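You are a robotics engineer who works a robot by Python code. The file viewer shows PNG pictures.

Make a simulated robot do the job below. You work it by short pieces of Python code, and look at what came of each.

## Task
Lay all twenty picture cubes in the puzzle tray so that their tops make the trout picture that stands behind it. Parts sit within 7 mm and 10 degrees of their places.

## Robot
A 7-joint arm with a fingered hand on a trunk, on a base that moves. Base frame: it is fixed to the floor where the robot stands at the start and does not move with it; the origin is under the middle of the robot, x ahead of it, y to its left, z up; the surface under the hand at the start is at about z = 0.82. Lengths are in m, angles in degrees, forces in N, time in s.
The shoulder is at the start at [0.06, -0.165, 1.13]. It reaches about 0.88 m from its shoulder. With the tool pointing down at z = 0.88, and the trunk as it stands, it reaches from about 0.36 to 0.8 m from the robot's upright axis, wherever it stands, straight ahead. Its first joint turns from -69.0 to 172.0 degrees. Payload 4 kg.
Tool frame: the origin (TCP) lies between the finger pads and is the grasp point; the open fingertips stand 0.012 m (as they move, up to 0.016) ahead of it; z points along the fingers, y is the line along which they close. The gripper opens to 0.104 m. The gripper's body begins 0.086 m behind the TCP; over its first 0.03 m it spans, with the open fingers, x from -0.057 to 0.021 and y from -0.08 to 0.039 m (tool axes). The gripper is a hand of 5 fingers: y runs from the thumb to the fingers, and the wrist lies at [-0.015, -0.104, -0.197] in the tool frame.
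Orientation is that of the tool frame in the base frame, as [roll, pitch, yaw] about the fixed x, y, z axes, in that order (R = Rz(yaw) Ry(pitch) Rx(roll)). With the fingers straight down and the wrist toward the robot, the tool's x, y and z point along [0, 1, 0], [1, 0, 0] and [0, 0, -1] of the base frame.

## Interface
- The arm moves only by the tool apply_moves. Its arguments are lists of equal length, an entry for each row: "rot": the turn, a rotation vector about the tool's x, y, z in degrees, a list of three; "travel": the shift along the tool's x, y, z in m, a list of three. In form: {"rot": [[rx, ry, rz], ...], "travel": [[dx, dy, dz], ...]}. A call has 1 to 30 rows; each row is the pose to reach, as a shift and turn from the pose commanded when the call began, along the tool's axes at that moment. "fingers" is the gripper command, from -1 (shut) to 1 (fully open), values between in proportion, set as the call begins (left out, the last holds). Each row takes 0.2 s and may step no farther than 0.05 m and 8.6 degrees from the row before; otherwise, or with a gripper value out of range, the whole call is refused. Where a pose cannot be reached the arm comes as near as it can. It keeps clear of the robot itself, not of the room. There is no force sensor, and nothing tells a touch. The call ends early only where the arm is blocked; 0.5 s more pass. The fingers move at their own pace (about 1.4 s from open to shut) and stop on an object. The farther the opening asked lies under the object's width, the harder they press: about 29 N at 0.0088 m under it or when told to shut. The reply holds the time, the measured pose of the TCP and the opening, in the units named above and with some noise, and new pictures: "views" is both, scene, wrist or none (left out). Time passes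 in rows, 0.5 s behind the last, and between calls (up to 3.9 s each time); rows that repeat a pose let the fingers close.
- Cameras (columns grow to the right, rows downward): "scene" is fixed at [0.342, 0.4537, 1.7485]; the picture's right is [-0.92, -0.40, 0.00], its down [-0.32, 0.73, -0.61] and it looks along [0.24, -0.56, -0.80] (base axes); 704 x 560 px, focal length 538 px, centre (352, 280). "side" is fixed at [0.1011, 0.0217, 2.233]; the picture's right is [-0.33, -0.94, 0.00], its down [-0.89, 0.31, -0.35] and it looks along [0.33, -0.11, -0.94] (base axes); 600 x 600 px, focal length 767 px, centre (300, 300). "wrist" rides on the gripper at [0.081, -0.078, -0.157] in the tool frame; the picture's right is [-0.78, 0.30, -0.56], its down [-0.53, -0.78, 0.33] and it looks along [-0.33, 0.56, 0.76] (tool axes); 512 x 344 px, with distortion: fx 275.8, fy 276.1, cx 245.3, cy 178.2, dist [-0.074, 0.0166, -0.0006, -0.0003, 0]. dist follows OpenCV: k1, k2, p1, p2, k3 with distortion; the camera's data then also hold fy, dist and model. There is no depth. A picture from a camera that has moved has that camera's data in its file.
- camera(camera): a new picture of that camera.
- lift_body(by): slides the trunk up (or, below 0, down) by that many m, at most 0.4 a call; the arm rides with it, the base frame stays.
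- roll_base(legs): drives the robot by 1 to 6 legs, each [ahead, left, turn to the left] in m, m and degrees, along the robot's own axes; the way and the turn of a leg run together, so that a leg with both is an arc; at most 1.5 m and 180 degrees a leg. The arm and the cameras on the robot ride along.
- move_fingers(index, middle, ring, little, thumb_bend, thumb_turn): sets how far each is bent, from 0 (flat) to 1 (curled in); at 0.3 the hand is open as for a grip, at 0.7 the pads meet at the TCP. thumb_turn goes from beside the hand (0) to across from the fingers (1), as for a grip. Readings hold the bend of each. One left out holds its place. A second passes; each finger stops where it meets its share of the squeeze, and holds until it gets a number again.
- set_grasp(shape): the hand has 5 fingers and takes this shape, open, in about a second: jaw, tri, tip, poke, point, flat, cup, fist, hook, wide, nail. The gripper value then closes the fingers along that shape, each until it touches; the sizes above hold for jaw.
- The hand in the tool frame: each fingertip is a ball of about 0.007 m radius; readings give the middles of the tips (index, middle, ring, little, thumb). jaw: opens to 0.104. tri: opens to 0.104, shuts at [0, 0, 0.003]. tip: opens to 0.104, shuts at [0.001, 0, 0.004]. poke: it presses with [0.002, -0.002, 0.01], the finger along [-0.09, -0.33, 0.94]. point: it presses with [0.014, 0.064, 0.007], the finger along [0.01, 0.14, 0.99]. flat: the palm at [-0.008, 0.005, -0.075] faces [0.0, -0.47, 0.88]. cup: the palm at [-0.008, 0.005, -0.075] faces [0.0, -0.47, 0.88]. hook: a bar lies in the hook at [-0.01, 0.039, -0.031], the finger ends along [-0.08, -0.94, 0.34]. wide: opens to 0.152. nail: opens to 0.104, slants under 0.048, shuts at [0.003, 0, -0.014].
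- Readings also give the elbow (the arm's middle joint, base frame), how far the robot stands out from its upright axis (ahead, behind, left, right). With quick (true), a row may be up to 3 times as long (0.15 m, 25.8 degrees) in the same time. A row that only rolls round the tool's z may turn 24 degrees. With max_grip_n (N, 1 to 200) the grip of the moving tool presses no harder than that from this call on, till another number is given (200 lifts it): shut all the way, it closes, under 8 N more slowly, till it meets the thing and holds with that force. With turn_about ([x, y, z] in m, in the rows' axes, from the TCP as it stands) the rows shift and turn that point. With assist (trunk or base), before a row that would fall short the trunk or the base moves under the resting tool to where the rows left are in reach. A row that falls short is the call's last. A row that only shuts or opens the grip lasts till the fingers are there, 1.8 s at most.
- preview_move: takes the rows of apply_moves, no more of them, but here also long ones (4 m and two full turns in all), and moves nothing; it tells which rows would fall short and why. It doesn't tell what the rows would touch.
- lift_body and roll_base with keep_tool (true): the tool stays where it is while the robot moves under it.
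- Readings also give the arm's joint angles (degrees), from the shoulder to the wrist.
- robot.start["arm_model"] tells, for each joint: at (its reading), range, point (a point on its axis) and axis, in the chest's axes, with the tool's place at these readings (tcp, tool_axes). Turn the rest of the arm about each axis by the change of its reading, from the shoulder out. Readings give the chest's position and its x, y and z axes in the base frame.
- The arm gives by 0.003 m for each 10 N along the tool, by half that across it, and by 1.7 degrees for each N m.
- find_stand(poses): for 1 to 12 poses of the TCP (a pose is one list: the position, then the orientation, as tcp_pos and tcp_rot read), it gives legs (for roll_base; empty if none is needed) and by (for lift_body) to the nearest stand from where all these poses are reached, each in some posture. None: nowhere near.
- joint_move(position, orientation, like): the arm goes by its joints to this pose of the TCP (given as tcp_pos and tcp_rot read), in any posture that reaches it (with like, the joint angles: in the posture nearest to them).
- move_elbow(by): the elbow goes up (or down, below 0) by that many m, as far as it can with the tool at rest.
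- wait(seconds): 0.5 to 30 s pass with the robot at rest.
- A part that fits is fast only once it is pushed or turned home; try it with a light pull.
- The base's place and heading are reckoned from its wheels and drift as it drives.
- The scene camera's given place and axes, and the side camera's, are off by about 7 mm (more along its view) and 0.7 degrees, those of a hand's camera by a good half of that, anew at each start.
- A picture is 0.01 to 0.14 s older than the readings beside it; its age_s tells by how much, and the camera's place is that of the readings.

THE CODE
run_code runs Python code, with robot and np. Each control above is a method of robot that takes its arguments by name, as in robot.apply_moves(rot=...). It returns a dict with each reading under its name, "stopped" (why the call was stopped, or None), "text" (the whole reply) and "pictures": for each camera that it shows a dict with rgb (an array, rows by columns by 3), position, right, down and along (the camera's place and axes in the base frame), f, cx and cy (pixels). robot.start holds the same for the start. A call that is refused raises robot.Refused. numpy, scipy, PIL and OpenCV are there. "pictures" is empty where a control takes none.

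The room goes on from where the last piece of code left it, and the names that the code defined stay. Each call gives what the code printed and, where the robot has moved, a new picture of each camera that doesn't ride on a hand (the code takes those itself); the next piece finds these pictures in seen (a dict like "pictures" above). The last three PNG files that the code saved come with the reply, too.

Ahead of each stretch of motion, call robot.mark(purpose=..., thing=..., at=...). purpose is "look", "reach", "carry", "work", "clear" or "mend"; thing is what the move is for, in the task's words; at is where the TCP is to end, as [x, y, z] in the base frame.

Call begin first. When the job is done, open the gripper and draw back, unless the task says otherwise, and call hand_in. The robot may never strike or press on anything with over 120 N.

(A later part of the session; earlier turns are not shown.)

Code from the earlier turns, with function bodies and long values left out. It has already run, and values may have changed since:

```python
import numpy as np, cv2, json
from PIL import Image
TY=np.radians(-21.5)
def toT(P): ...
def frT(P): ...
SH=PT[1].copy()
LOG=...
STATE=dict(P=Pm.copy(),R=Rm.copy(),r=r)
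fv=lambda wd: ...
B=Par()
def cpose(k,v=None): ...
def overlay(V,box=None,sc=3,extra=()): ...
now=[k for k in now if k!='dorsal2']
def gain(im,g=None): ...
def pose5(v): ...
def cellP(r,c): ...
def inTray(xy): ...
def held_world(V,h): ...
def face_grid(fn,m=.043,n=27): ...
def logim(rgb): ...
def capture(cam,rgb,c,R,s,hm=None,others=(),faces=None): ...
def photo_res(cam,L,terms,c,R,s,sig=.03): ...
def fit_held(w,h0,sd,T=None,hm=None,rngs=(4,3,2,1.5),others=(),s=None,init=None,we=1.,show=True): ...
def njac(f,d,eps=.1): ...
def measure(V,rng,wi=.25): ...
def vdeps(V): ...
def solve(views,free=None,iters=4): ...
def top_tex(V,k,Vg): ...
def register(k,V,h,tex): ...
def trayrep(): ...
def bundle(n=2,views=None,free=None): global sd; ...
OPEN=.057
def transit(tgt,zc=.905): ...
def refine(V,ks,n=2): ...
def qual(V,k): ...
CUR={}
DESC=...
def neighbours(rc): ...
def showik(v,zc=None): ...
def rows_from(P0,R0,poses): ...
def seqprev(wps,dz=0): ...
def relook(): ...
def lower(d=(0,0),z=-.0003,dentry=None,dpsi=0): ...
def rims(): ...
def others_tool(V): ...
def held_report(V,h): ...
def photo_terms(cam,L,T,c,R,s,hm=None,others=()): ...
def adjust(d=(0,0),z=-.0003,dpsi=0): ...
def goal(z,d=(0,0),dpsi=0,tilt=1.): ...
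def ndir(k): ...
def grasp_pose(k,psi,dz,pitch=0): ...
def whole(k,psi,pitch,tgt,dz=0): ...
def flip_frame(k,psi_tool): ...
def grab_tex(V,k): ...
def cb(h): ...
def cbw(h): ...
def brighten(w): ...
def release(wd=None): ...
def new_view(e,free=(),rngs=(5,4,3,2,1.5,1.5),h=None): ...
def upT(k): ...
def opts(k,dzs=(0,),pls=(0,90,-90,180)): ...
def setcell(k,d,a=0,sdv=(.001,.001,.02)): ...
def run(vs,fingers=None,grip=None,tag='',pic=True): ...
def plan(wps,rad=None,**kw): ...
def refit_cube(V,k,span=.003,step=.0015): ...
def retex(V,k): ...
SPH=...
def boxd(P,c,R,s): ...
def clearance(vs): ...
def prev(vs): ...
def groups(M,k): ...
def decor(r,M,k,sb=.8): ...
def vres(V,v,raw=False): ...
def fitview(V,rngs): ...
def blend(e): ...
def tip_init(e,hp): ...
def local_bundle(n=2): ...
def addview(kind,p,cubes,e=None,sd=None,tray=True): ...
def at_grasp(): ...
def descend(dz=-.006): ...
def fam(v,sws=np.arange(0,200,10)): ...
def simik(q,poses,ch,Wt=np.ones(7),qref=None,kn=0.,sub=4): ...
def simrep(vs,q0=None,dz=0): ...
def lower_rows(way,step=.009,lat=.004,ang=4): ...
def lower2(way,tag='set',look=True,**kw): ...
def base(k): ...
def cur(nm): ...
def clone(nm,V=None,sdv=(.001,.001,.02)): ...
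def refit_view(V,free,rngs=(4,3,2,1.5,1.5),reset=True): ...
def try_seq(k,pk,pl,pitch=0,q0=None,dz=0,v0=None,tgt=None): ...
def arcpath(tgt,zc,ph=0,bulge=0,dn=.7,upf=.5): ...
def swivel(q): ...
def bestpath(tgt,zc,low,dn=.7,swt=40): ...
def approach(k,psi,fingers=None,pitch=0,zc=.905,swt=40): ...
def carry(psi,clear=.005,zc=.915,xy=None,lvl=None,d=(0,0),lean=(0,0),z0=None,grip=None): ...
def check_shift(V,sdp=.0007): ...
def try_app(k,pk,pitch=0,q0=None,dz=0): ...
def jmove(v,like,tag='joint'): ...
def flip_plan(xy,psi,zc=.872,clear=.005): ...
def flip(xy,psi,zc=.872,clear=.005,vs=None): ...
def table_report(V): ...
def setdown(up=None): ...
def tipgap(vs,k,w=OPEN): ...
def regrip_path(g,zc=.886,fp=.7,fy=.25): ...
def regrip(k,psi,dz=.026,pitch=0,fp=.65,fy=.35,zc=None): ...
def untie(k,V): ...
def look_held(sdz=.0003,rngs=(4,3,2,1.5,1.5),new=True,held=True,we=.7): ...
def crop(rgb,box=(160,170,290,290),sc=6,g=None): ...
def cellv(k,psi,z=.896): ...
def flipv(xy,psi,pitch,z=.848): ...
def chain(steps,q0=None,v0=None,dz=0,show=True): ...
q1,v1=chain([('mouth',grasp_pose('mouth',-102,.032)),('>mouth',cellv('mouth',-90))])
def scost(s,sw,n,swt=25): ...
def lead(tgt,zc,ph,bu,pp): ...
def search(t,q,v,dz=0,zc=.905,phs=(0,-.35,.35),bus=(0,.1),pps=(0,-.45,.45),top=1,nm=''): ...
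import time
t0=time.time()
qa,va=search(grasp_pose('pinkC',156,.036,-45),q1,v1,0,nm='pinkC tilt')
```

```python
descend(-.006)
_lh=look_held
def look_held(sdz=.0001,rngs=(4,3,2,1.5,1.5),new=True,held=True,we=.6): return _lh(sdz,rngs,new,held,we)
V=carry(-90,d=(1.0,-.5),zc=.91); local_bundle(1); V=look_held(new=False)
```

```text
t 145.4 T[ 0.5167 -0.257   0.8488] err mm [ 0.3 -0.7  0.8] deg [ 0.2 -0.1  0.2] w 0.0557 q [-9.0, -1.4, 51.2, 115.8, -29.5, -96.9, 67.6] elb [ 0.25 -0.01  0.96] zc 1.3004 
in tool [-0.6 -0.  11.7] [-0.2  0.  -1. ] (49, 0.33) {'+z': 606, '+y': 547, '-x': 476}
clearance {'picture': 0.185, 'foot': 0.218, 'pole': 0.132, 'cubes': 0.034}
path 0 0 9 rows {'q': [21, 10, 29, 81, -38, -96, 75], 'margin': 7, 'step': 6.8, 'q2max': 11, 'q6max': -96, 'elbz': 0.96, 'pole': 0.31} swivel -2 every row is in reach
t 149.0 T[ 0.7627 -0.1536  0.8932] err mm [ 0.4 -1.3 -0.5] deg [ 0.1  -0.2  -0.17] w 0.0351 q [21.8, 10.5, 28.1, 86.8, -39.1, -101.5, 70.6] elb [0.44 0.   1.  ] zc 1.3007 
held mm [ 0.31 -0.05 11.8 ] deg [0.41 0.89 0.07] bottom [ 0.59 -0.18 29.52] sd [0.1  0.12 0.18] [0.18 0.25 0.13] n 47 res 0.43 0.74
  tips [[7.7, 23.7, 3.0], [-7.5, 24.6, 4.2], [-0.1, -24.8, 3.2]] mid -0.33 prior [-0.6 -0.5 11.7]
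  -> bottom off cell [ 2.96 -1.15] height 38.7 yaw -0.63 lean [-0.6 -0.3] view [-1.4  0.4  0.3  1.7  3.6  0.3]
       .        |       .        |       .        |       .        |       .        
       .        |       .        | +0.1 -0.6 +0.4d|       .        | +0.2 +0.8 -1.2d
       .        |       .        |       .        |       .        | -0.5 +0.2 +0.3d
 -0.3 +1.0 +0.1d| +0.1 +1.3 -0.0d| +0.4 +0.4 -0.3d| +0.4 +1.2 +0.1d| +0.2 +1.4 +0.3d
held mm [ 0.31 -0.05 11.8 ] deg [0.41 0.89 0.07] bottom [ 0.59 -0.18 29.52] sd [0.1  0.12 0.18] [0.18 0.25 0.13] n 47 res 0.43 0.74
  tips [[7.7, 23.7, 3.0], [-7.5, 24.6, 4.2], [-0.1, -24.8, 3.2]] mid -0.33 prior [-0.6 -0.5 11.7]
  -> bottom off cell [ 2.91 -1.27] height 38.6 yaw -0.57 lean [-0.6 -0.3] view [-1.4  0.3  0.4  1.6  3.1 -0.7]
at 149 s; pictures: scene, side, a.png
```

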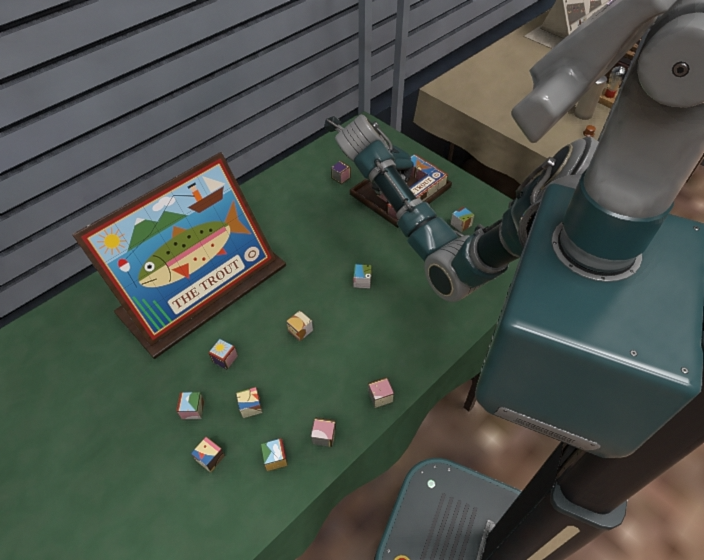

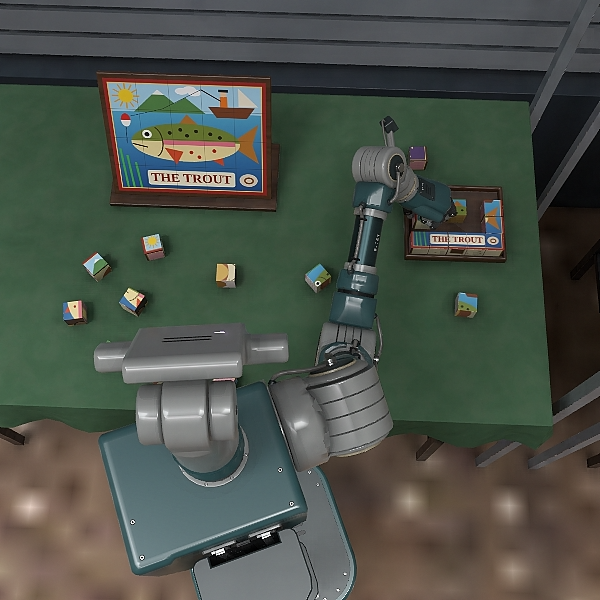

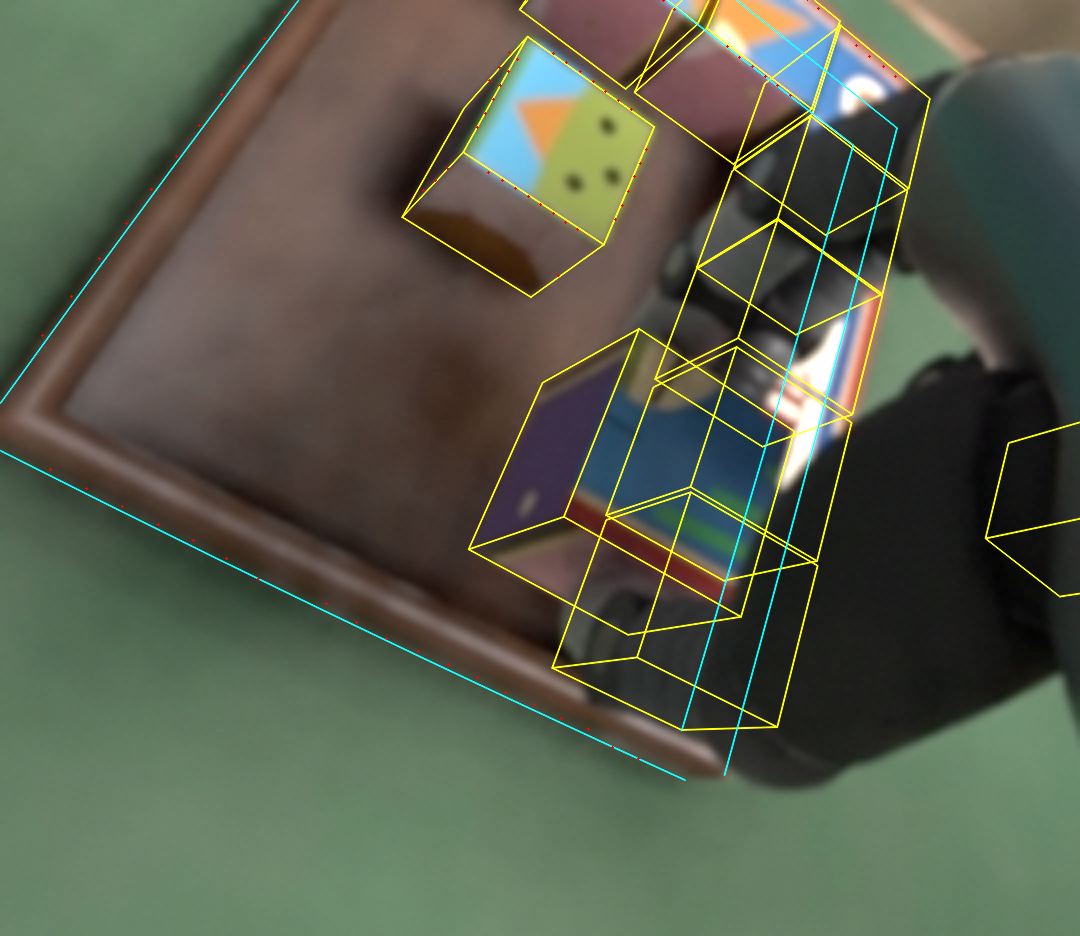

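```python
V=lower2([(31,1.5,-.8),(14,.8,-.6),(8,.5,-.3),(2,.1,.6),(0,.1,.6)],look=False,step=.007); V=look_held(sdz=.0002,rngs=(3,2,1.5)); check_shift(V)
```

```text
8 rows {'q': [20, 10, 29, 82, -38, -96, 74], 'margin': 14, 'step': 1.1, 'q2max': 11, 'q6max': -96, 'elbz': 0.99, 'pole': 0.44}
t 150.9 T[ 0.7595 -0.151   0.8567] err mm [-0.3 -0.7  1.6] deg [ 0.11 -0.1   0.  ] w 0.0351 q [20.1, 9.3, 28.3, 82.6, -39.1, -96.8, 73.8] elb [0.43 0.   1.  ] zc 1.3007 
held mm [1.000e-02 1.900e-01 1.191e+01] deg [-0.14  0.08  0.47] bottom [ 0.04  0.23 29.63] sd [0.12 0.16 0.24] [0.21 0.23 0.12] n 39 res 0.45 0.7
  tips [[7.7, 23.7, 3.0], [-7.5, 24.6, 4.2], [-0.1, -24.8, 3.2]] mid -0.33 prior [-0.6 -0.5 11.7]
  -> bottom off cell [-0.65  0.5 ] height 1.4 yaw -0.51 lean [0.7 0.6] view [-0.8 -0.1 -0.1  2.6  1.9  0.6]
shifts {'dorsal@': [-0.7, -0.1, -0.2], 'pinkB2@': [-0.2, 0.4, 0.0], 'ring@': [-0.4, 0.0, 0.5], 'pinkA2@': [-0.2, 0.3, 0.3]} view [ 0.1 -0.1 -0.4  0.8 -0.4 -0.6]
at 151 s; pictures: scene, side, a.png
```

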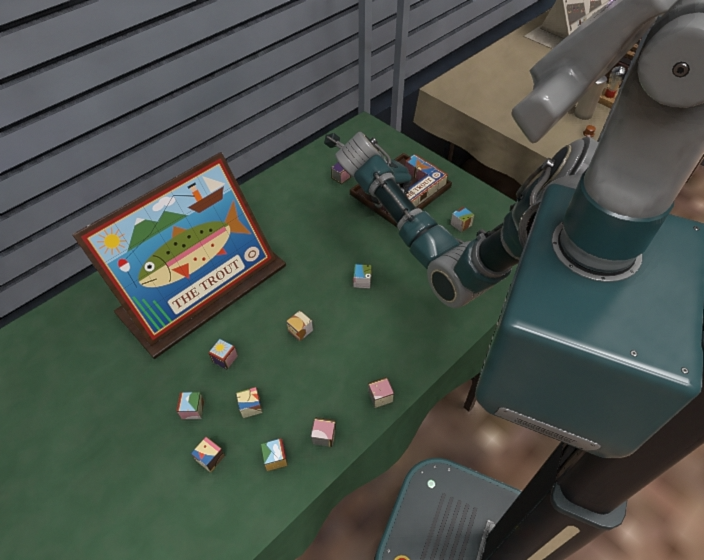

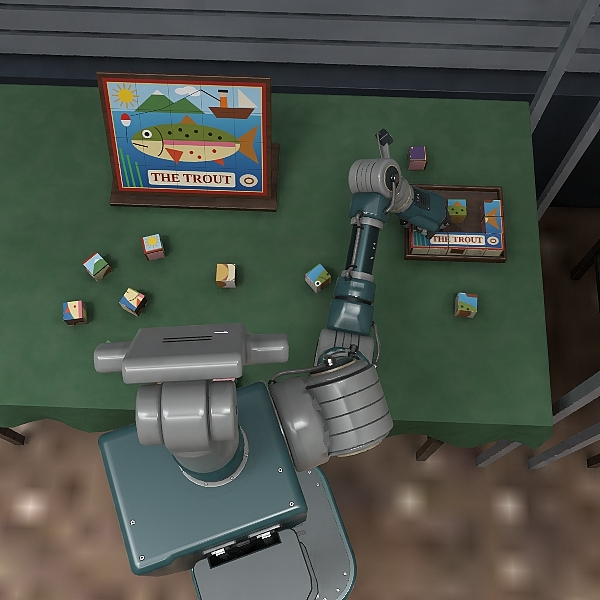

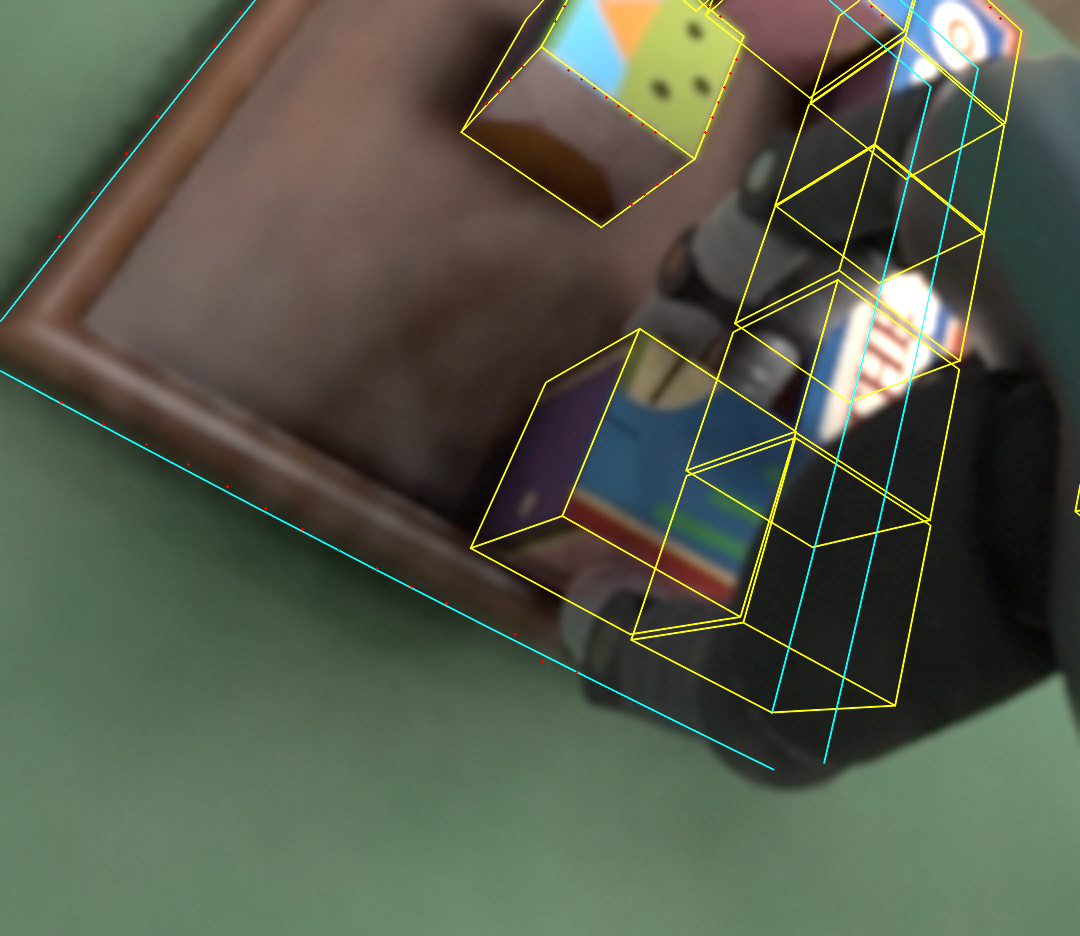

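```python
def release(wd=.053,dz=0):
    k=CUR['k']; v=STATE['v'].copy(); v[2]+=dz; robot.mark(purpose='clear',thing='picture cube '+DESC[base(k)],at=[round(float(v[0]),4),round(float(v[1]),4),0.905])
    run([v],fingers=fv(wd),tag='open '+k); V=look_held(sdz=.001,rngs=(3,2,1.5),held=False)
    register(k,V,CUR['h'],CUR['top'] or {'+y':CUR['TX']['+y']}); measure(V,2); solve([V],free=['c:'+k+'@']); measure(V,1.5); solve([V],free=['c:'+k+'@']); trayrep(); return V
V=release(.052,-.001)
q1,v1=STATE['r']['joint angles'],STATE['v']
qa,va=search(grasp_pose('pinkC',156,.036,-45),q1,v1,0,top=3,nm='pinkC tilt',phs=(0,-.35,-.45),bus=(0,.1,.15))
for ps,xy,pl in((45,(.58,-.03),90),(60,(.56,.0),90),(75,(.56,.08),90),(75,(.57,.12),90),(0,(.74,.02),-90)):
    print(ps,xy,pl)
    qb,vb=search(flipv(xy,ps,45),qa,va,zc=.89,nm='  flip')
    qc,vc=search(flipv(xy,ps-180+pl if pl>0 else ps+90,0,.88),qb,vb,zc=.88,phs=(0,),bus=(0,),nm='  regrip')
    qd,vd=search(cellv('pinkC',pl),qc,vc,nm='  place')
```

```text
t 152.6 T[ 0.76   -0.1496  0.8549] err mm [0.2 0.7 0.8] deg [ 0.11 -0.1   0.  ] w 0.0511 q [20.1, 9.3, 28.4, 82.3, -39.0, -96.5, 74.0] elb [0.43 0.   1.  ] zc 1.3007 
held mm [-0.54 -0.28 10.9 ] deg [0.74 0.16 0.16] bottom [-0.49 -0.5  28.62] sd [0.14 0.2  0.32] [0.23 0.23 0.13] n 38 res 0.33 0.79
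  tips [[9.1, 33.3, 4.1], [-8.0, 32.6, 4.4], [-0.9, -33.2, 2.6]] mid -0.12 prior [-0.6 -0.5 11.7]
  -> bottom off cell [-1.04  1.06] height 0.1 yaw -0.2 lean [ 0.6 -0.3] view [-0.9 -0.1  1.3  2.5  2.   0. ]
       .        |       .        |       .        |       .        |       .        
       .        |       .        | +0.1 -0.6 +0.4d|       .        | +0.2 +0.8 -1.2d
 -0.7 +0.7 +0.3d|       .        |       .        |       .        | -0.5 +0.2 +0.3d
 -0.3 +1.0 +0.1d| +0.1 +1.3 -0.0d| +0.4 +0.4 -0.3d| +0.4 +1.2 +0.1d| +0.2 +1.4 +0.3d
pinkC tilt 13.8 -0.45 0 -0.45 29 {'q': [-20, 44, -26, 122, 81, -53, -132], 'margin': 11, 'step': 8.8, 'q2max': 52, 'q6max': -45, 'elbz': 0.98, 'pole': 0.21} 60
pinkC tilt 13.9 -0.45 0.1 -0.45 29 {'q': [-23, 39, -21, 122, 78, -59, -134], 'margin': 12, 'step': 8.7, 'q2max': 45, 'q6max': -55, 'elbz': 0.99, 'pole': 0.24} 53
pinkC tilt 14.3 -0.45 0.15 -0.45 29 {'q': [-24, 37, -18, 122, 77, -61, -134], 'margin': 12, 'step': 8.5, 'q2max': 43, 'q6max': -58, 'elbz': 0.99, 'pole': 0.25} 51
45 (0.58, -0.03) 90
  flip 12.0 -0.35 0.1 -0.45 22 {'q': [-15, 28, 30, 85, 87, -92, -37], 'margin': 9, 'step': 9.4, 'q2max': 46, 'q6max': -49, 'elbz': 1.01, 'pole': 0.24} 43
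  regrip 21.2 0 0 0.45 16 {'q': [-15, -20, 26, 127, -31, -73, 34], 'margin': 3, 'step': 11.8, 'q2max': 29, 'q6max': -70, 'elbz': 0.98, 'pole': 0.26} -17
  place 16.5 0 0 0 20 {'q': [34, 45, 4, 33, 69, -93, -110], 'margin': 3, 'step': 11.4, 'q2max': 47, 'q6max': -77, 'elbz': 0.97, 'pole': 0.26} 37
60 (0.56, 0.0) 90
  flip 10.0 -0.35 0.1 -0.45 20 {'q': [-12, 34, 18, 86, 91, -94, -41], 'margin': 10, 'step': 10.2, 'q2max': 46, 'q6max': -49, 'elbz': 1.02, 'pole': 0.24} 49
  regrip 15.8 0 0 0 15 {'q': [-24, -18, 20, 131, -23, -69, 26], 'margin': 5, 'step': 13.0, 'q2max': 34, 'q6max': -65, 'elbz': 0.99, 'pole': 0.26} -13
  place 12.9 0 0 0 18 {'q': [34, 46, 1, 33, 72, -92, -109], 'margin': 5, 'step': 11.4, 'q2max': 49, 'q6max': -73, 'elbz': 0.97, 'pole': 0.25} 40
75 (0.56, 0.08) 90
  flip 7.8 0 0 -0.45 19 {'q': [0, 39, -6, 85, 94, -90, -40], 'margin': 10, 'step': 10.5, 'q2max': 48, 'q6max': -46, 'elbz': 1.03, 'pole': 0.23} 54
  regrip 9.8 0 0 0 15 {'q': [-27, -2, 0, 130, -24, -73, 36], 'margin': 7, 'step': 13.0, 'q2max': 41, 'q6max': -58, 'elbz': 0.98, 'pole': 0.25} -3
  place 10.8 0 0 0 16 {'q': [34, 48, -8, 33, 81, -89, -109], 'margin': 6, 'step': 12.9, 'q2max': 53, 'q6max': -67, 'elbz': 0.98, 'pole': 0.22} 49
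75 (0.57, 0.12) 90
  flip 6.6 0 0 -0.45 19 {'q': [4, 32, -6, 84, 88, -92, -37], 'margin': 10, 'step': 10.7, 'q2max': 48, 'q6max': -47, 'elbz': 1.02, 'pole': 0.23} 44
  regrip 9.1 0 0 0.45 16 {'q': [-22, -6, -5, 127, -29, -75, 37], 'margin': 10, 'step': 12.0, 'q2max': 34, 'q6max': -67, 'elbz': 0.98, 'pole': 0.29} -11
  place 6.5 0 0 0 16 {'q': [34, 47, -5, 33, 78, -90, -109], 'margin': 9, 'step': 13.1, 'q2max': 52, 'q6max': -71, 'elbz': 0.97, 'pole': 0.23} 46
0 (0.74, 0.02) -90
  flip 7.8 0 0 0 26 {'q': [-7, 20, 26, 89, 67, -56, -1], 'margin': 11, 'step': 11.4, 'q2max': 48, 'q6max': -53, 'elbz': 0.99, 'pole': 0.23} 29
  regrip 4.5 0 0 0 15 {'q': [13, 40, -3, 77, 75, -82, -77], 'margin': 30, 'step': 7.1, 'q2max': 42, 'q6max': -59, 'elbz': 0.99, 'pole': 0.28} 47
  place 7.5 0 0 0 25 {'q': [24, 16, 22, 71, -32, -95, 81], 'margin': 13, 'step': 8.2, 'q2max': 43, 'q6max': -69, 'elbz': 0.99, 'pole': 0.26} 5
at 153 s; pictures: scene, side, a.png
```

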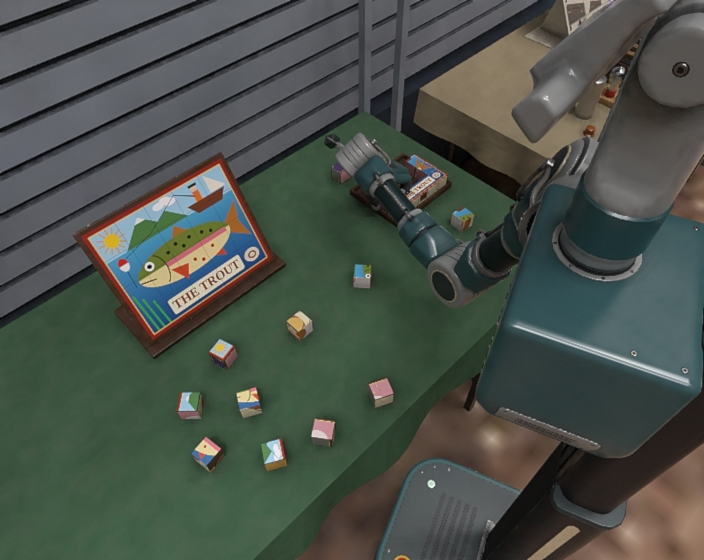

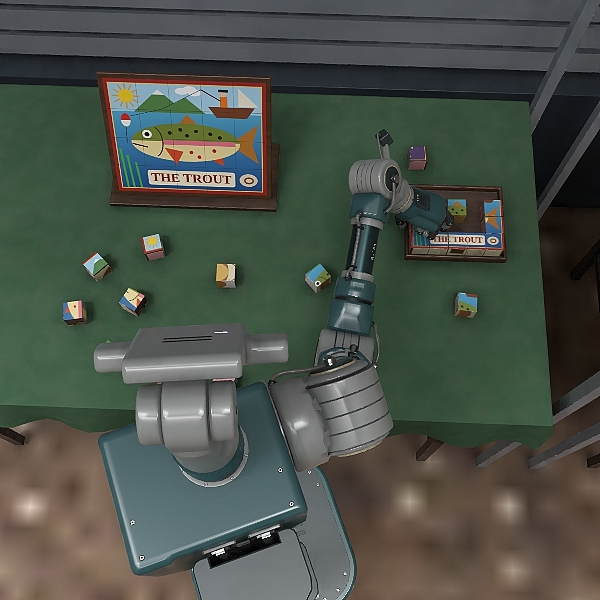

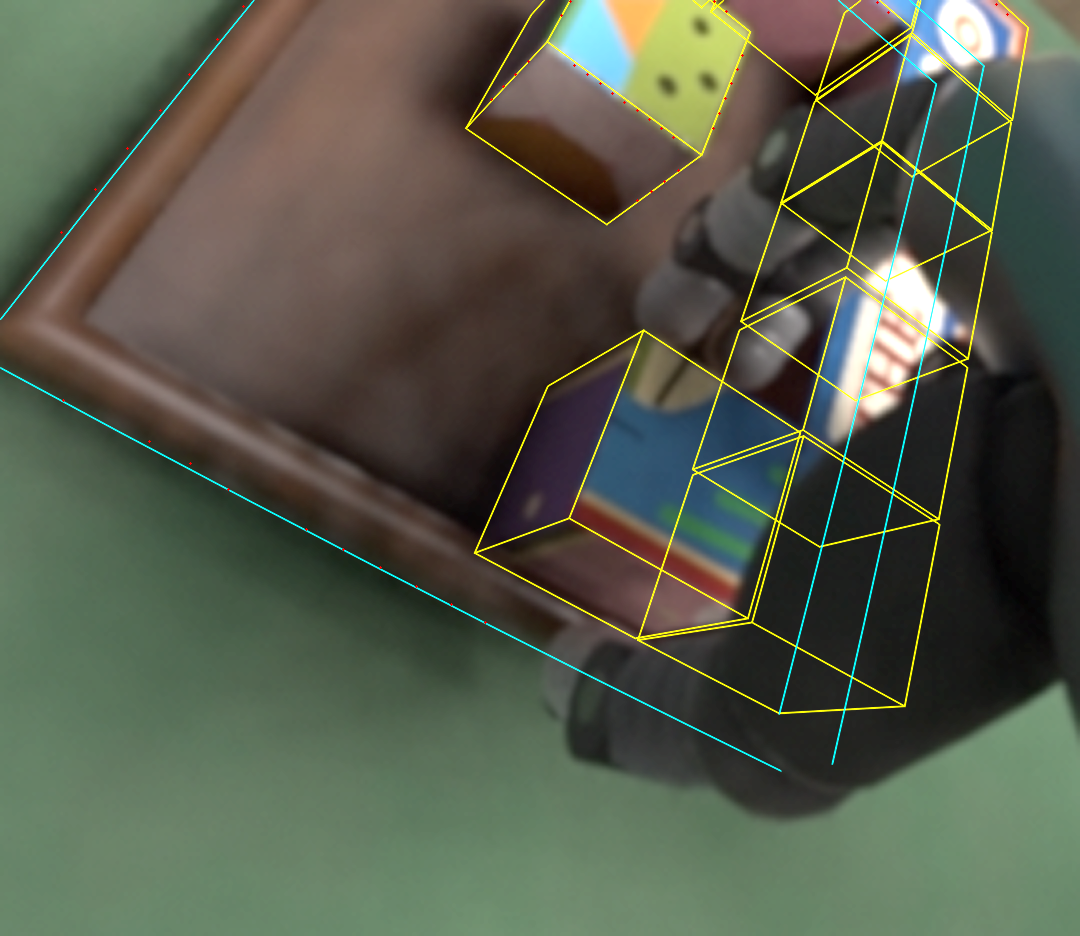

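```python
def bestpath(tgt,zc,low,dn=.7,swt=25,force=None):
    out=[]; v=STATE['v']; big=np.abs(tgt[3]-v[3])>45 or np.abs(tgt[4]-v[4])>20
    cands=[force] if force else [(0,0,0)]+([(ph,bu,pp) for ph in(0,-.35,.35) for bu in(0,.08,-.08) for pp in((0,-.45,.45) if abs(tgt[4]-v[4])>20 else (0,))][1:] if big else [])
    for ph,bu,pp in cands:
        vs=lead(tgt,zc,ph,bu,pp); s=simrep(vs+[low]); sw=swivel(s['q']); cl=min(clearance(vs).values())
        c=scost(s,sw,len(vs),swt)+abs(ph)*3+abs(bu)*20+abs(pp)*2+max(0,.018-cl)*2000+max(0,len(vs)-29)*100
        out.append((c,(ph,bu,pp),vs,s,sw))
        if len(out)==1 and c-len(vs)*.3<1.2: break
    out.sort(key=lambda x:x[0])
    for c,p,vs,s,sw in out[:3]:
        pv=prev(vs+[low]); print('path',p,len(vs),'rows',s,'swivel',round(sw),pv[:160])
        if pv.startswith('every'):
            if s['q2max']>85 or s['q6max']>-10 or s['step']>22 or s['elbz']<.945: raise RuntimeError('posture')
            return vs
    raise RuntimeError('preview')
V=approach('pinkC',156,fingers=fv(OPEN),pitch=-45,swt=25)
```

```text
clearance {'picture': 0.188, 'foot': 0.17, 'pole': 0.307, 'cubes': 0.026}
path (-0.35, 0.08, -0.45) 28 rows {'q': [-21, 43, -25, 121, 80, -54, -133], 'margin': 11, 'step': 8.9, 'q2max': 51, 'q6max': -48, 'elbz': 0.98, 'pole': 0.22} swivel 59 every row is in reach
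quick rows
t 159.3 T[0.4242 0.2094 0.8846] err mm [ 0.  -0.6 -0.5] deg [ 0.04 -0.11  0.24] w 0.0562 q [-20.1, 45.9, -23.2, 128.8, 78.7, -55.6, -125.1] elb [ 0.31 -0.23  1.07] zc 1.2992 
cube moved by [ 0.7 -0.5 -0. ] quality (61, 0.28) view [ 0.1 -1.1 -0.1  1.  -1.4  1.1]
at 159 s; pictures: scene, side, a.png
```

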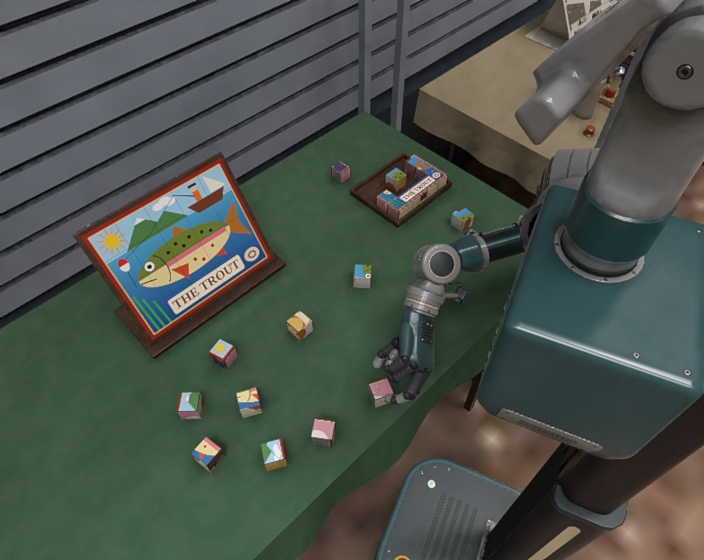

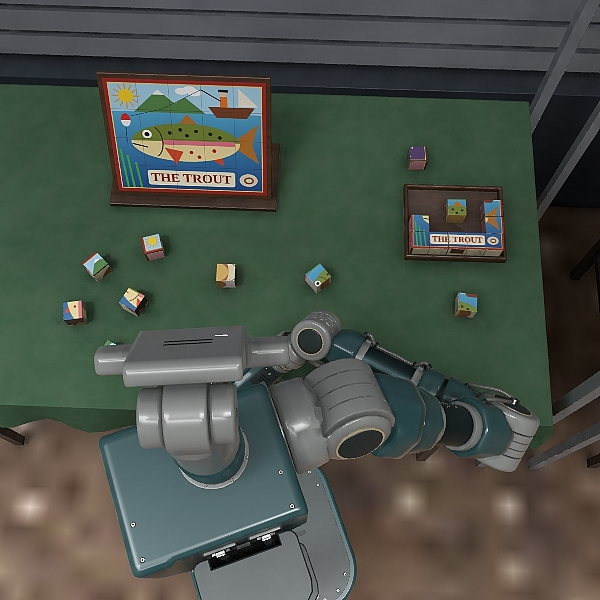

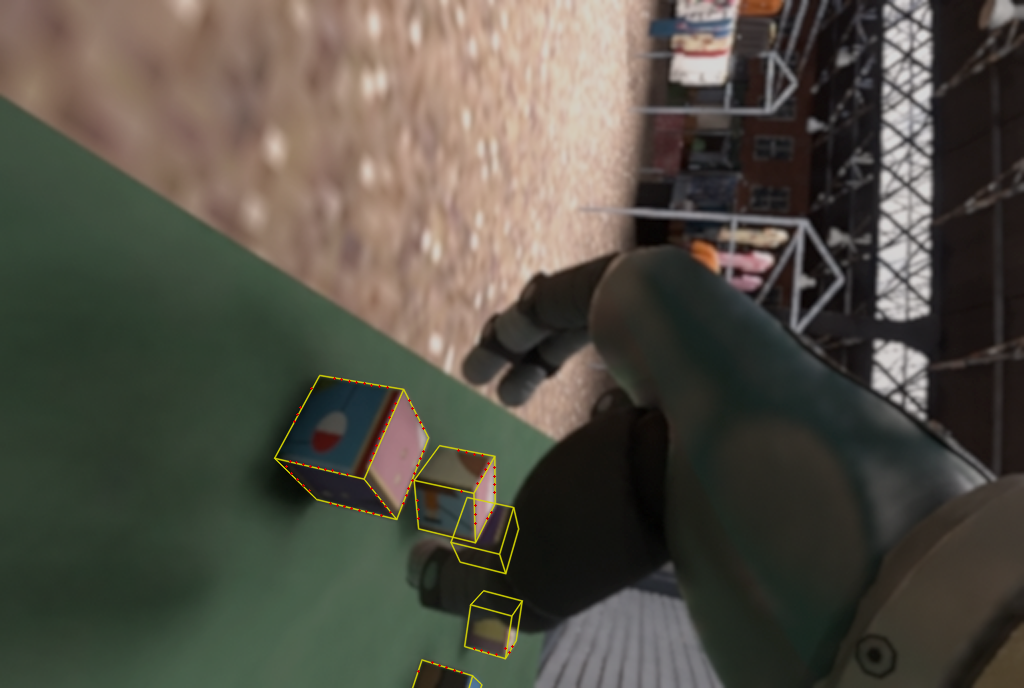

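```python
descend(-.006)
SP2=np.vstack([SPH[:7],[[-.035,-.03,-.10,.025],[-.044,.02,-.06,.016],[.009,.04,-.015,.012],[-.009,.04,-.015,.012],[0,-.042,-.012,.012]]])
def handclear(vs,skip=()):
    best=(9,None,None)
    for v in vs:
        P,R=pose5(v); C=P+SP2[:,:3]@R.T
        for k in now:
            if k in skip: continue
            d=boxd(C,*cpose(k))-SP2[:,3]
            if d.min()<best[0]: best=(round(float(d.min()),3),k,int(d.argmin()))
    return best
q1,v1=STATE['r']['joint angles'],STATE['v']
for ps,xy in((75,(.57,.12)),(80,(.595,.135)),(90,(.58,.14)),(65,(.575,-.04)),(90,(.52,.13)),(70,(.55,.15))):
    print(ps,xy,handclear([flipv(xy,ps,45,.843)],['pinkC']),handclear([flipv(xy,ps-90,0,.848)],['pinkC']))
    qb,vb=search(flipv(xy,ps,45),q1,v1,zc=.885,nm='  flip')
    qc,vc=search(flipv(xy,ps-90,0,.88),qb,vb,zc=.88,phs=(0,),bus=(0,),nm='  regrip')
    qd,vd=search(cellv('pinkC',90),qc,vc,nm='  place')
```

```text
t 160.3 T[0.4274 0.2102 0.8437] err mm [ 1.3 -0.1  0.2] deg [ 0.05 -0.09  0.36] w 0.0562 q [-19.5, 43.3, -25.9, 121.4, 79.7, -53.9, -132.1] elb [ 0.31 -0.22  1.05] zc 1.2992 
in tool [0.7 0.7 8.7] [ -0.3 -45.   -1. ] (43, 0.25) {'+z': 672, '-y': 378, '-x': 525}
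75 (0.57, 0.12) (0.004, 'eye', 2) (0.037, 'eye', 10)
  flip 6.6 0 0 -0.45 19 {'q': [4, 32, -5, 84, 88, -93, -37], 'margin': 11, 'step': 10.6, 'q2max': 47, 'q6max': -48, 'elbz': 1.01, 'pole': 0.23} 43
  regrip 7.8 0 0 0 15 {'q': [-21, -6, -5, 127, -29, -75, 36], 'margin': 10, 'step': 12.9, 'q2max': 33, 'q6max': -65, 'elbz': 0.98, 'pole': 0.29} -11
  place 6.9 0 0 0 16 {'q': [35, 47, -5, 32, 77, -90, -109], 'margin': 9, 'step': 13.3, 'q2max': 51, 'q6max': -72, 'elbz': 0.97, 'pole': 0.23} 45
80 (0.595, 0.135) (0.016, 'eye', 5) (0.038, 'eye', 10)
  flip 6.4 0.35 0 0 18 {'q': [14, 35, -17, 76, 92, -91, -40], 'margin': 15, 'step': 12.7, 'q2max': 47, 'q6max': -55, 'elbz': 1.03, 'pole': 0.23} 49
  regrip 4.5 0 0 0 15 {'q': [-15, 9, -13, 123, -21, -81, 46], 'margin': 14, 'step': 13.0, 'q2max': 40, 'q6max': -59, 'elbz': 0.97, 'pole': 0.26} 8
  place 8.4 0 0.1 0 16 {'q': [35, 48, -9, 32, 81, -89, -109], 'margin': 14, 'step': 13.8, 'q2max': 53, 'q6max': -65, 'elbz': 0.97, 'pole': 0.23} 49
90 (0.58, 0.14) (0.019, 'tan', 4) (0.047, 'tan', 9)
  flip 6.3 0 0 -0.45 18 {'q': [17, 31, -18, 74, 88, -99, -44], 'margin': 13, 'step': 11.0, 'q2max': 46, 'q6max': -50, 'elbz': 1.02, 'pole': 0.23} 44
  regrip 4.5 0 0 0 15 {'q': [-19, 7, -10, 126, -17, -75, 34], 'margin': 12, 'step': 12.6, 'q2max': 36, 'q6max': -65, 'elbz': 0.97, 'pole': 0.28} 5
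  place 7.6 0 0 0 14 {'q': [35, 49, -10, 32, 82, -89, -109], 'margin': 10, 'step': 14.6, 'q2max': 54, 'q6max': -65, 'elbz': 0.97, 'pole': 0.21} 51
65 (0.575, -0.04) (0.029, 'eye', 4) (0.063, 'eye', 9)
  flip 11.8 -0.35 0.1 -0.45 20 {'q': [-8, 41, 12, 76, 96, -96, -48], 'margin': 12, 'step': 9.8, 'q2max': 45, 'q6max': -50, 'elbz': 1.03, 'pole': 0.24} 56
  regrip 6.0 0 0 0 15 {'q': [-26, -3, 21, 129, -10, -71, 29], 'margin': 9, 'step': 12.8, 'q2max': 42, 'q6max': -62, 'elbz': 0.98, 'pole': 0.23} 11
  place 9.4 0.35 0 0 18 {'q': [35, 47, -3, 32, 75, -91, -109], 'margin': 8, 'step': 11.6, 'q2max': 51, 'q6max': -70, 'elbz': 0.98, 'pole': 0.23} 43
90 (0.52, 0.13) (0.025, 'eye', 3) (0.082, 'eye', 10)
  flip 6.3 0 0 -0.45 18 {'q': [5, 33, -14, 88, 88, -97, -41], 'margin': 10, 'step': 11.0, 'q2max': 47, 'q6max': -48, 'elbz': 1.02, 'pole': 0.23} 46
  regrip 16.5 0 0 0 15 {'q': [-32, -5, -7, 133, -23, -67, 25], 'margin': 5, 'step': 13.1, 'q2max': 36, 'q6max': -65, 'elbz': 1.0, 'pole': 0.28} -14
  place 18.7 0.35 0.1 0 16 {'q': [35, 46, -1, 32, 73, -91, -109], 'margin': 4, 'step': 13.9, 'q2max': 49, 'q6max': -72, 'elbz': 0.98, 'pole': 0.25} 41
70 (0.55, 0.15) (0.017, 'eye', 7) (0.06, 'tan', 9)
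  flip 6.6 0 0 -0.45 19 {'q': [0, 24, 1, 91, 80, -92, -32], 'margin': 10, 'step': 10.6, 'q2max': 46, 'q6max': -48, 'elbz': 0.99, 'pole': 0.24} 33
  regrip 25.3 0 0 0.45 16 {'q': [-23, -19, -6, 125, -42, -72, 37], 'margin': 3, 'step': 12.1, 'q2max': 25, 'q6max': -72, 'elbz': 0.98, 'pole': 0.33} -30
  place 16.0 0 0 0 17 {'q': [35, 45, 1, 32, 71, -92, -110], 'margin': 3, 'step': 13.2, 'q2max': 48, 'q6max': -75, 'elbz': 0.97, 'pole': 0.25} 39
at 160 s; pictures: scene, side
```

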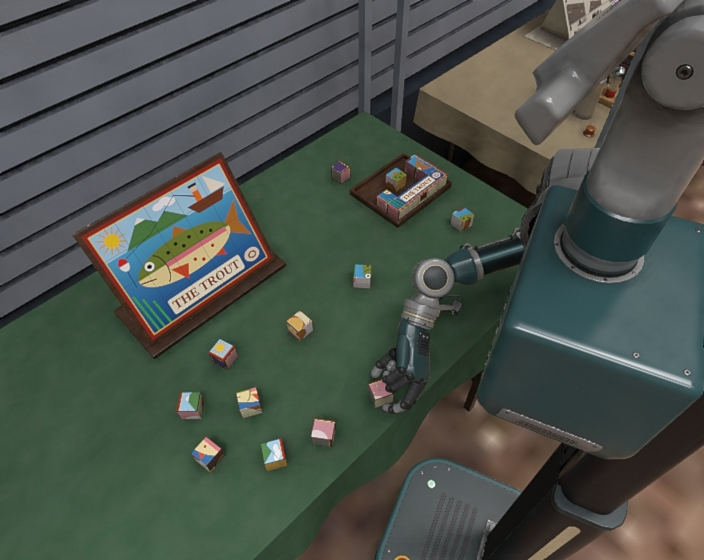

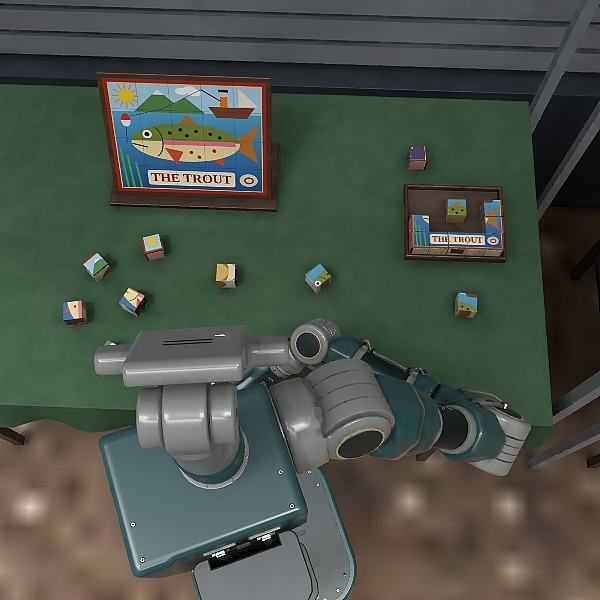

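```python
xy=frT(np.array([.57,.135])); h,vs0,low=flip_plan(xy,90); vs=bestpath(vs0[-1],.885,low,force=(0,0,-.45)); hc=handclear(vs+[low],['pinkC']); print(hc); assert hc[0]>.015
V=flip(xy,90,vs=vs)
```

```text
clearance {'picture': 0.116, 'foot': 0.107, 'pole': 0.392, 'cubes': 0.028}
path (0, 0, -0.45) 17 rows {'q': [16, 31, -17, 75, 88, -99, -44], 'margin': 13, 'step': 11.0, 'q2max': 47, 'q6max': -49, 'elbz': 1.02, 'pole': 0.23} swivel 44 every row is in reach
(0.024, 'tan', 4)
clearance {'picture': 0.116, 'foot': 0.107, 'pole': 0.392, 'cubes': 0.028}
every row is in reach 17 {'q': [16, 31, -17, 75, 88, -99, -44], 'margin': 13, 'step': 11.0, 'q2max': 47, 'q6max': -49, 'elbz': 1.02, 'pole': 0.23}
t 165.4 T[0.5765 0.134  0.8468] err mm [-0.2 -0.7 -0.6] deg [0.05 0.02 0.02] w 0.0327 q [14.9, 31.2, -16.3, 77.1, 87.1, -98.9, -42.8] elb [ 0.44 -0.11  1.02] zc 1.3005 
held mm [ 0.09 -0.52  8.71] deg [  0.51 -45.87  -0.16] bottom [-12.63  -0.65  21.05] sd [0.07 0.09 0.1 ] [0.25 0.19 0.11] n 47 res 0.28 0.75
  tips [[7.4, 23.3, 4.3], [-10.0, 24.0, 4.4], [-0.4, -23.6, 3.4]] mid 0.03 prior [ 0.7 -0.2  8.7]
  -> bottom off cell [-224.6   285.89] height -2.1 yaw -0.74 lean [-1.   1.1] view [ 0.4  0.6  0.1 -0.6  2.3  0.8]
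  table: bottom [0.5718 0.1342 0.823 ] height 4.0 yaw 89.4 lean [-1.   1.1]
at 165 s; pictures: scene, side, a.png
```

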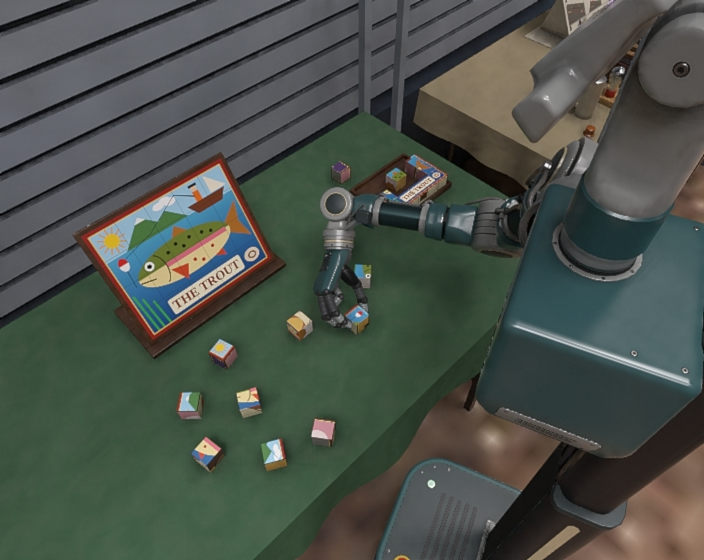

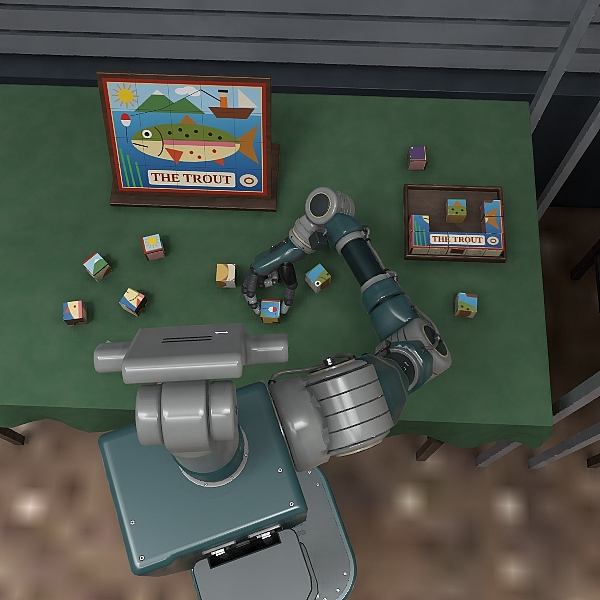

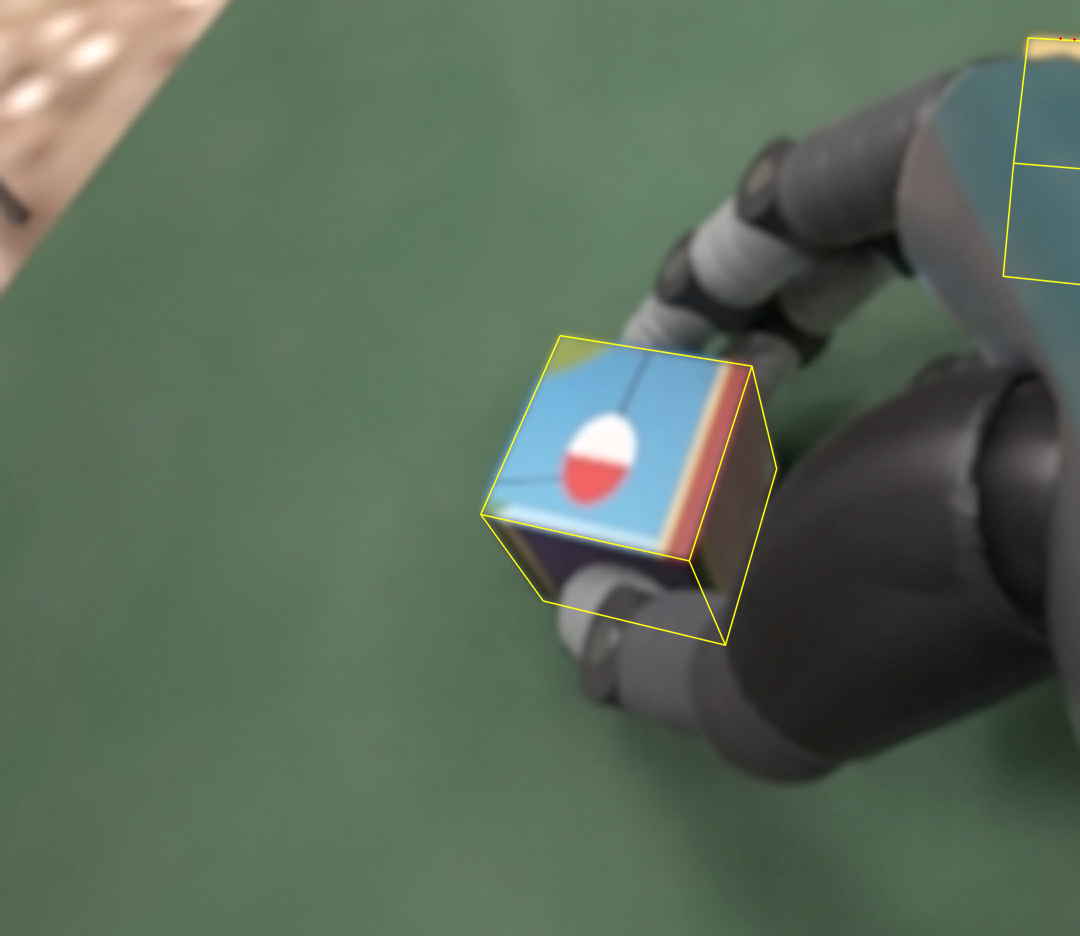

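```python
def setdown(up=0,lower=True):
    k=CUR['k']; b,ps=held_world(CUR['V'],CUR['h']); v=STATE['v'].copy(); v[2]-=b[2]-B.v['z0'][0]+.0002
    if lower: run([v],tag='down '+k,pic=False)
    k2=base(k)+'2'
    robot.mark(purpose='clear',thing='picture cube '+DESC[base(k)],at=[round(float(x),4) for x in v[:3]+[0,0,.04]])
    run([v],fingers=fv(OPEN),tag='open '+k); V=look_held(sdz=.001,rngs=(3,2,1.5),held=False); table_report(V)
    b,ps=held_world(V,CUR['h']); B.add('c:'+k2,[b[0],b[1],np.radians(ps+up)+TY],sd=[.004,.004,.1]); now.append(k2); print(k2,toT(B.v['c:'+k2][:2]).round(4),round(upT(k2),1)); return k2
def regrip(k,psi,dz=.026,pitch=0,fp=.65,fy=.35,zc=None):
    g=grasp_pose(k,psi,dz,pitch); low=grasp_pose(k,psi,-.006,pitch); vs=regrip_path(g,zc or g[2]+.002,fp,fy)
    pv=prev(vs+[low]); tg=min(tipgap(vs,k)); hc=handclear(vs,[k]); print(pv,len(vs),simrep(vs+[low]),'tips',tg,hc); assert pv.startswith('every') and tg>5 and hc[0]>.01
    robot.mark(purpose='reach',thing='picture cube '+DESC[base(k)],at=[round(float(x),4) for x in low[:3]])
    run(vs,tag='hover '+k); now.remove(k); V=new_view(LOG[-1]); now.append(k); V['cubes'].append(k); refit_cube(V,k,.003,.0015); refine(V,[k]); CUR.clear(); CUR.update(k=k,Vh=V,pitch=pitch)
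    print('quality',qual(V,k),'up',round(upT(k),1),'view',(B.v[f"v{V['i']}"]*1000).round(1))
    Image.fromarray(gain(overlay(V,sc=2))).save('a.png'); return V
k2=setdown(up=180); V=regrip(k2,0,fp=.5,fy=.5)
```

```text
t 165.9 T[0.5771 0.1347 0.8436] err mm [0.4 0.  0.3] deg [0.05 0.02 0.02] w 0.0325 q [15.1, 31.0, -16.5, 76.2, 86.9, -98.8, -43.4] elb [ 0.44 -0.11  1.02] zc 1.3005 
t 167.6 T[0.5769 0.1348 0.8438] err mm [0.3 0.2 0.5] deg [0.05 0.02 0.02] w 0.0581 q [15.1, 31.0, -16.5, 76.3, 86.9, -98.8, -43.4] elb [ 0.44 -0.11  1.02] zc 1.3005 
held mm [ 0.1  -0.46  8.83] deg [ -0.16 -45.68  -0.62] bottom [-12.58  -0.34  21.21] sd [0.1  0.17 0.32] [0.26 0.28 0.11] n 48 res 0.26 0.75
  tips [[8.8, 35.2, 4.1], [-9.5, 35.8, 3.5], [0.2, -37.0, 2.6]] mid -0.75 prior [ 0.7 -0.2  8.7]
  -> bottom off cell [-224.44  286.31] height -5.6 yaw -0.56 lean [-0.8  0.3] view [ 0.7  0.5 -0.1 -0.5  2.9  0.8]
  table: bottom [0.572  0.1346 0.8195] height 0.4 yaw 89.6 lean [-0.8  0.3]
pinkC2 [0.572  0.1346] -90.4
clearance {'picture': 0.127, 'foot': 0.121, 'pole': 0.375, 'cubes': 0.034}
every row is in reach 14 {'q': [-21, 4, -9, 127, -19, -74, 32], 'margin': 11, 'step': 12.9, 'q2max': 36, 'q6max': -65, 'elbz': 0.97, 'pole': 0.28} tips 10.7 (0.037, 'tan', 10)
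t 170.8 T[0.5711 0.1328 0.8833] err mm [-0.5 -1.8  0.8] deg [ 0.1   0.3  -0.03] w 0.0581 q [-17.4, 12.1, -13.9, 132.8, -16.5, -84.2, 39.1] elb [ 0.24 -0.08  0.98] zc 1.2993 
pinkC2 moved [-0.9  1.1] -0.3 score 41.5
quality (56, 0.19) up -90.7 view [-0.2 -0.3  0.9  1.7 -3.  -2.3]
at 171 s; pictures: scene, side, a.png
```

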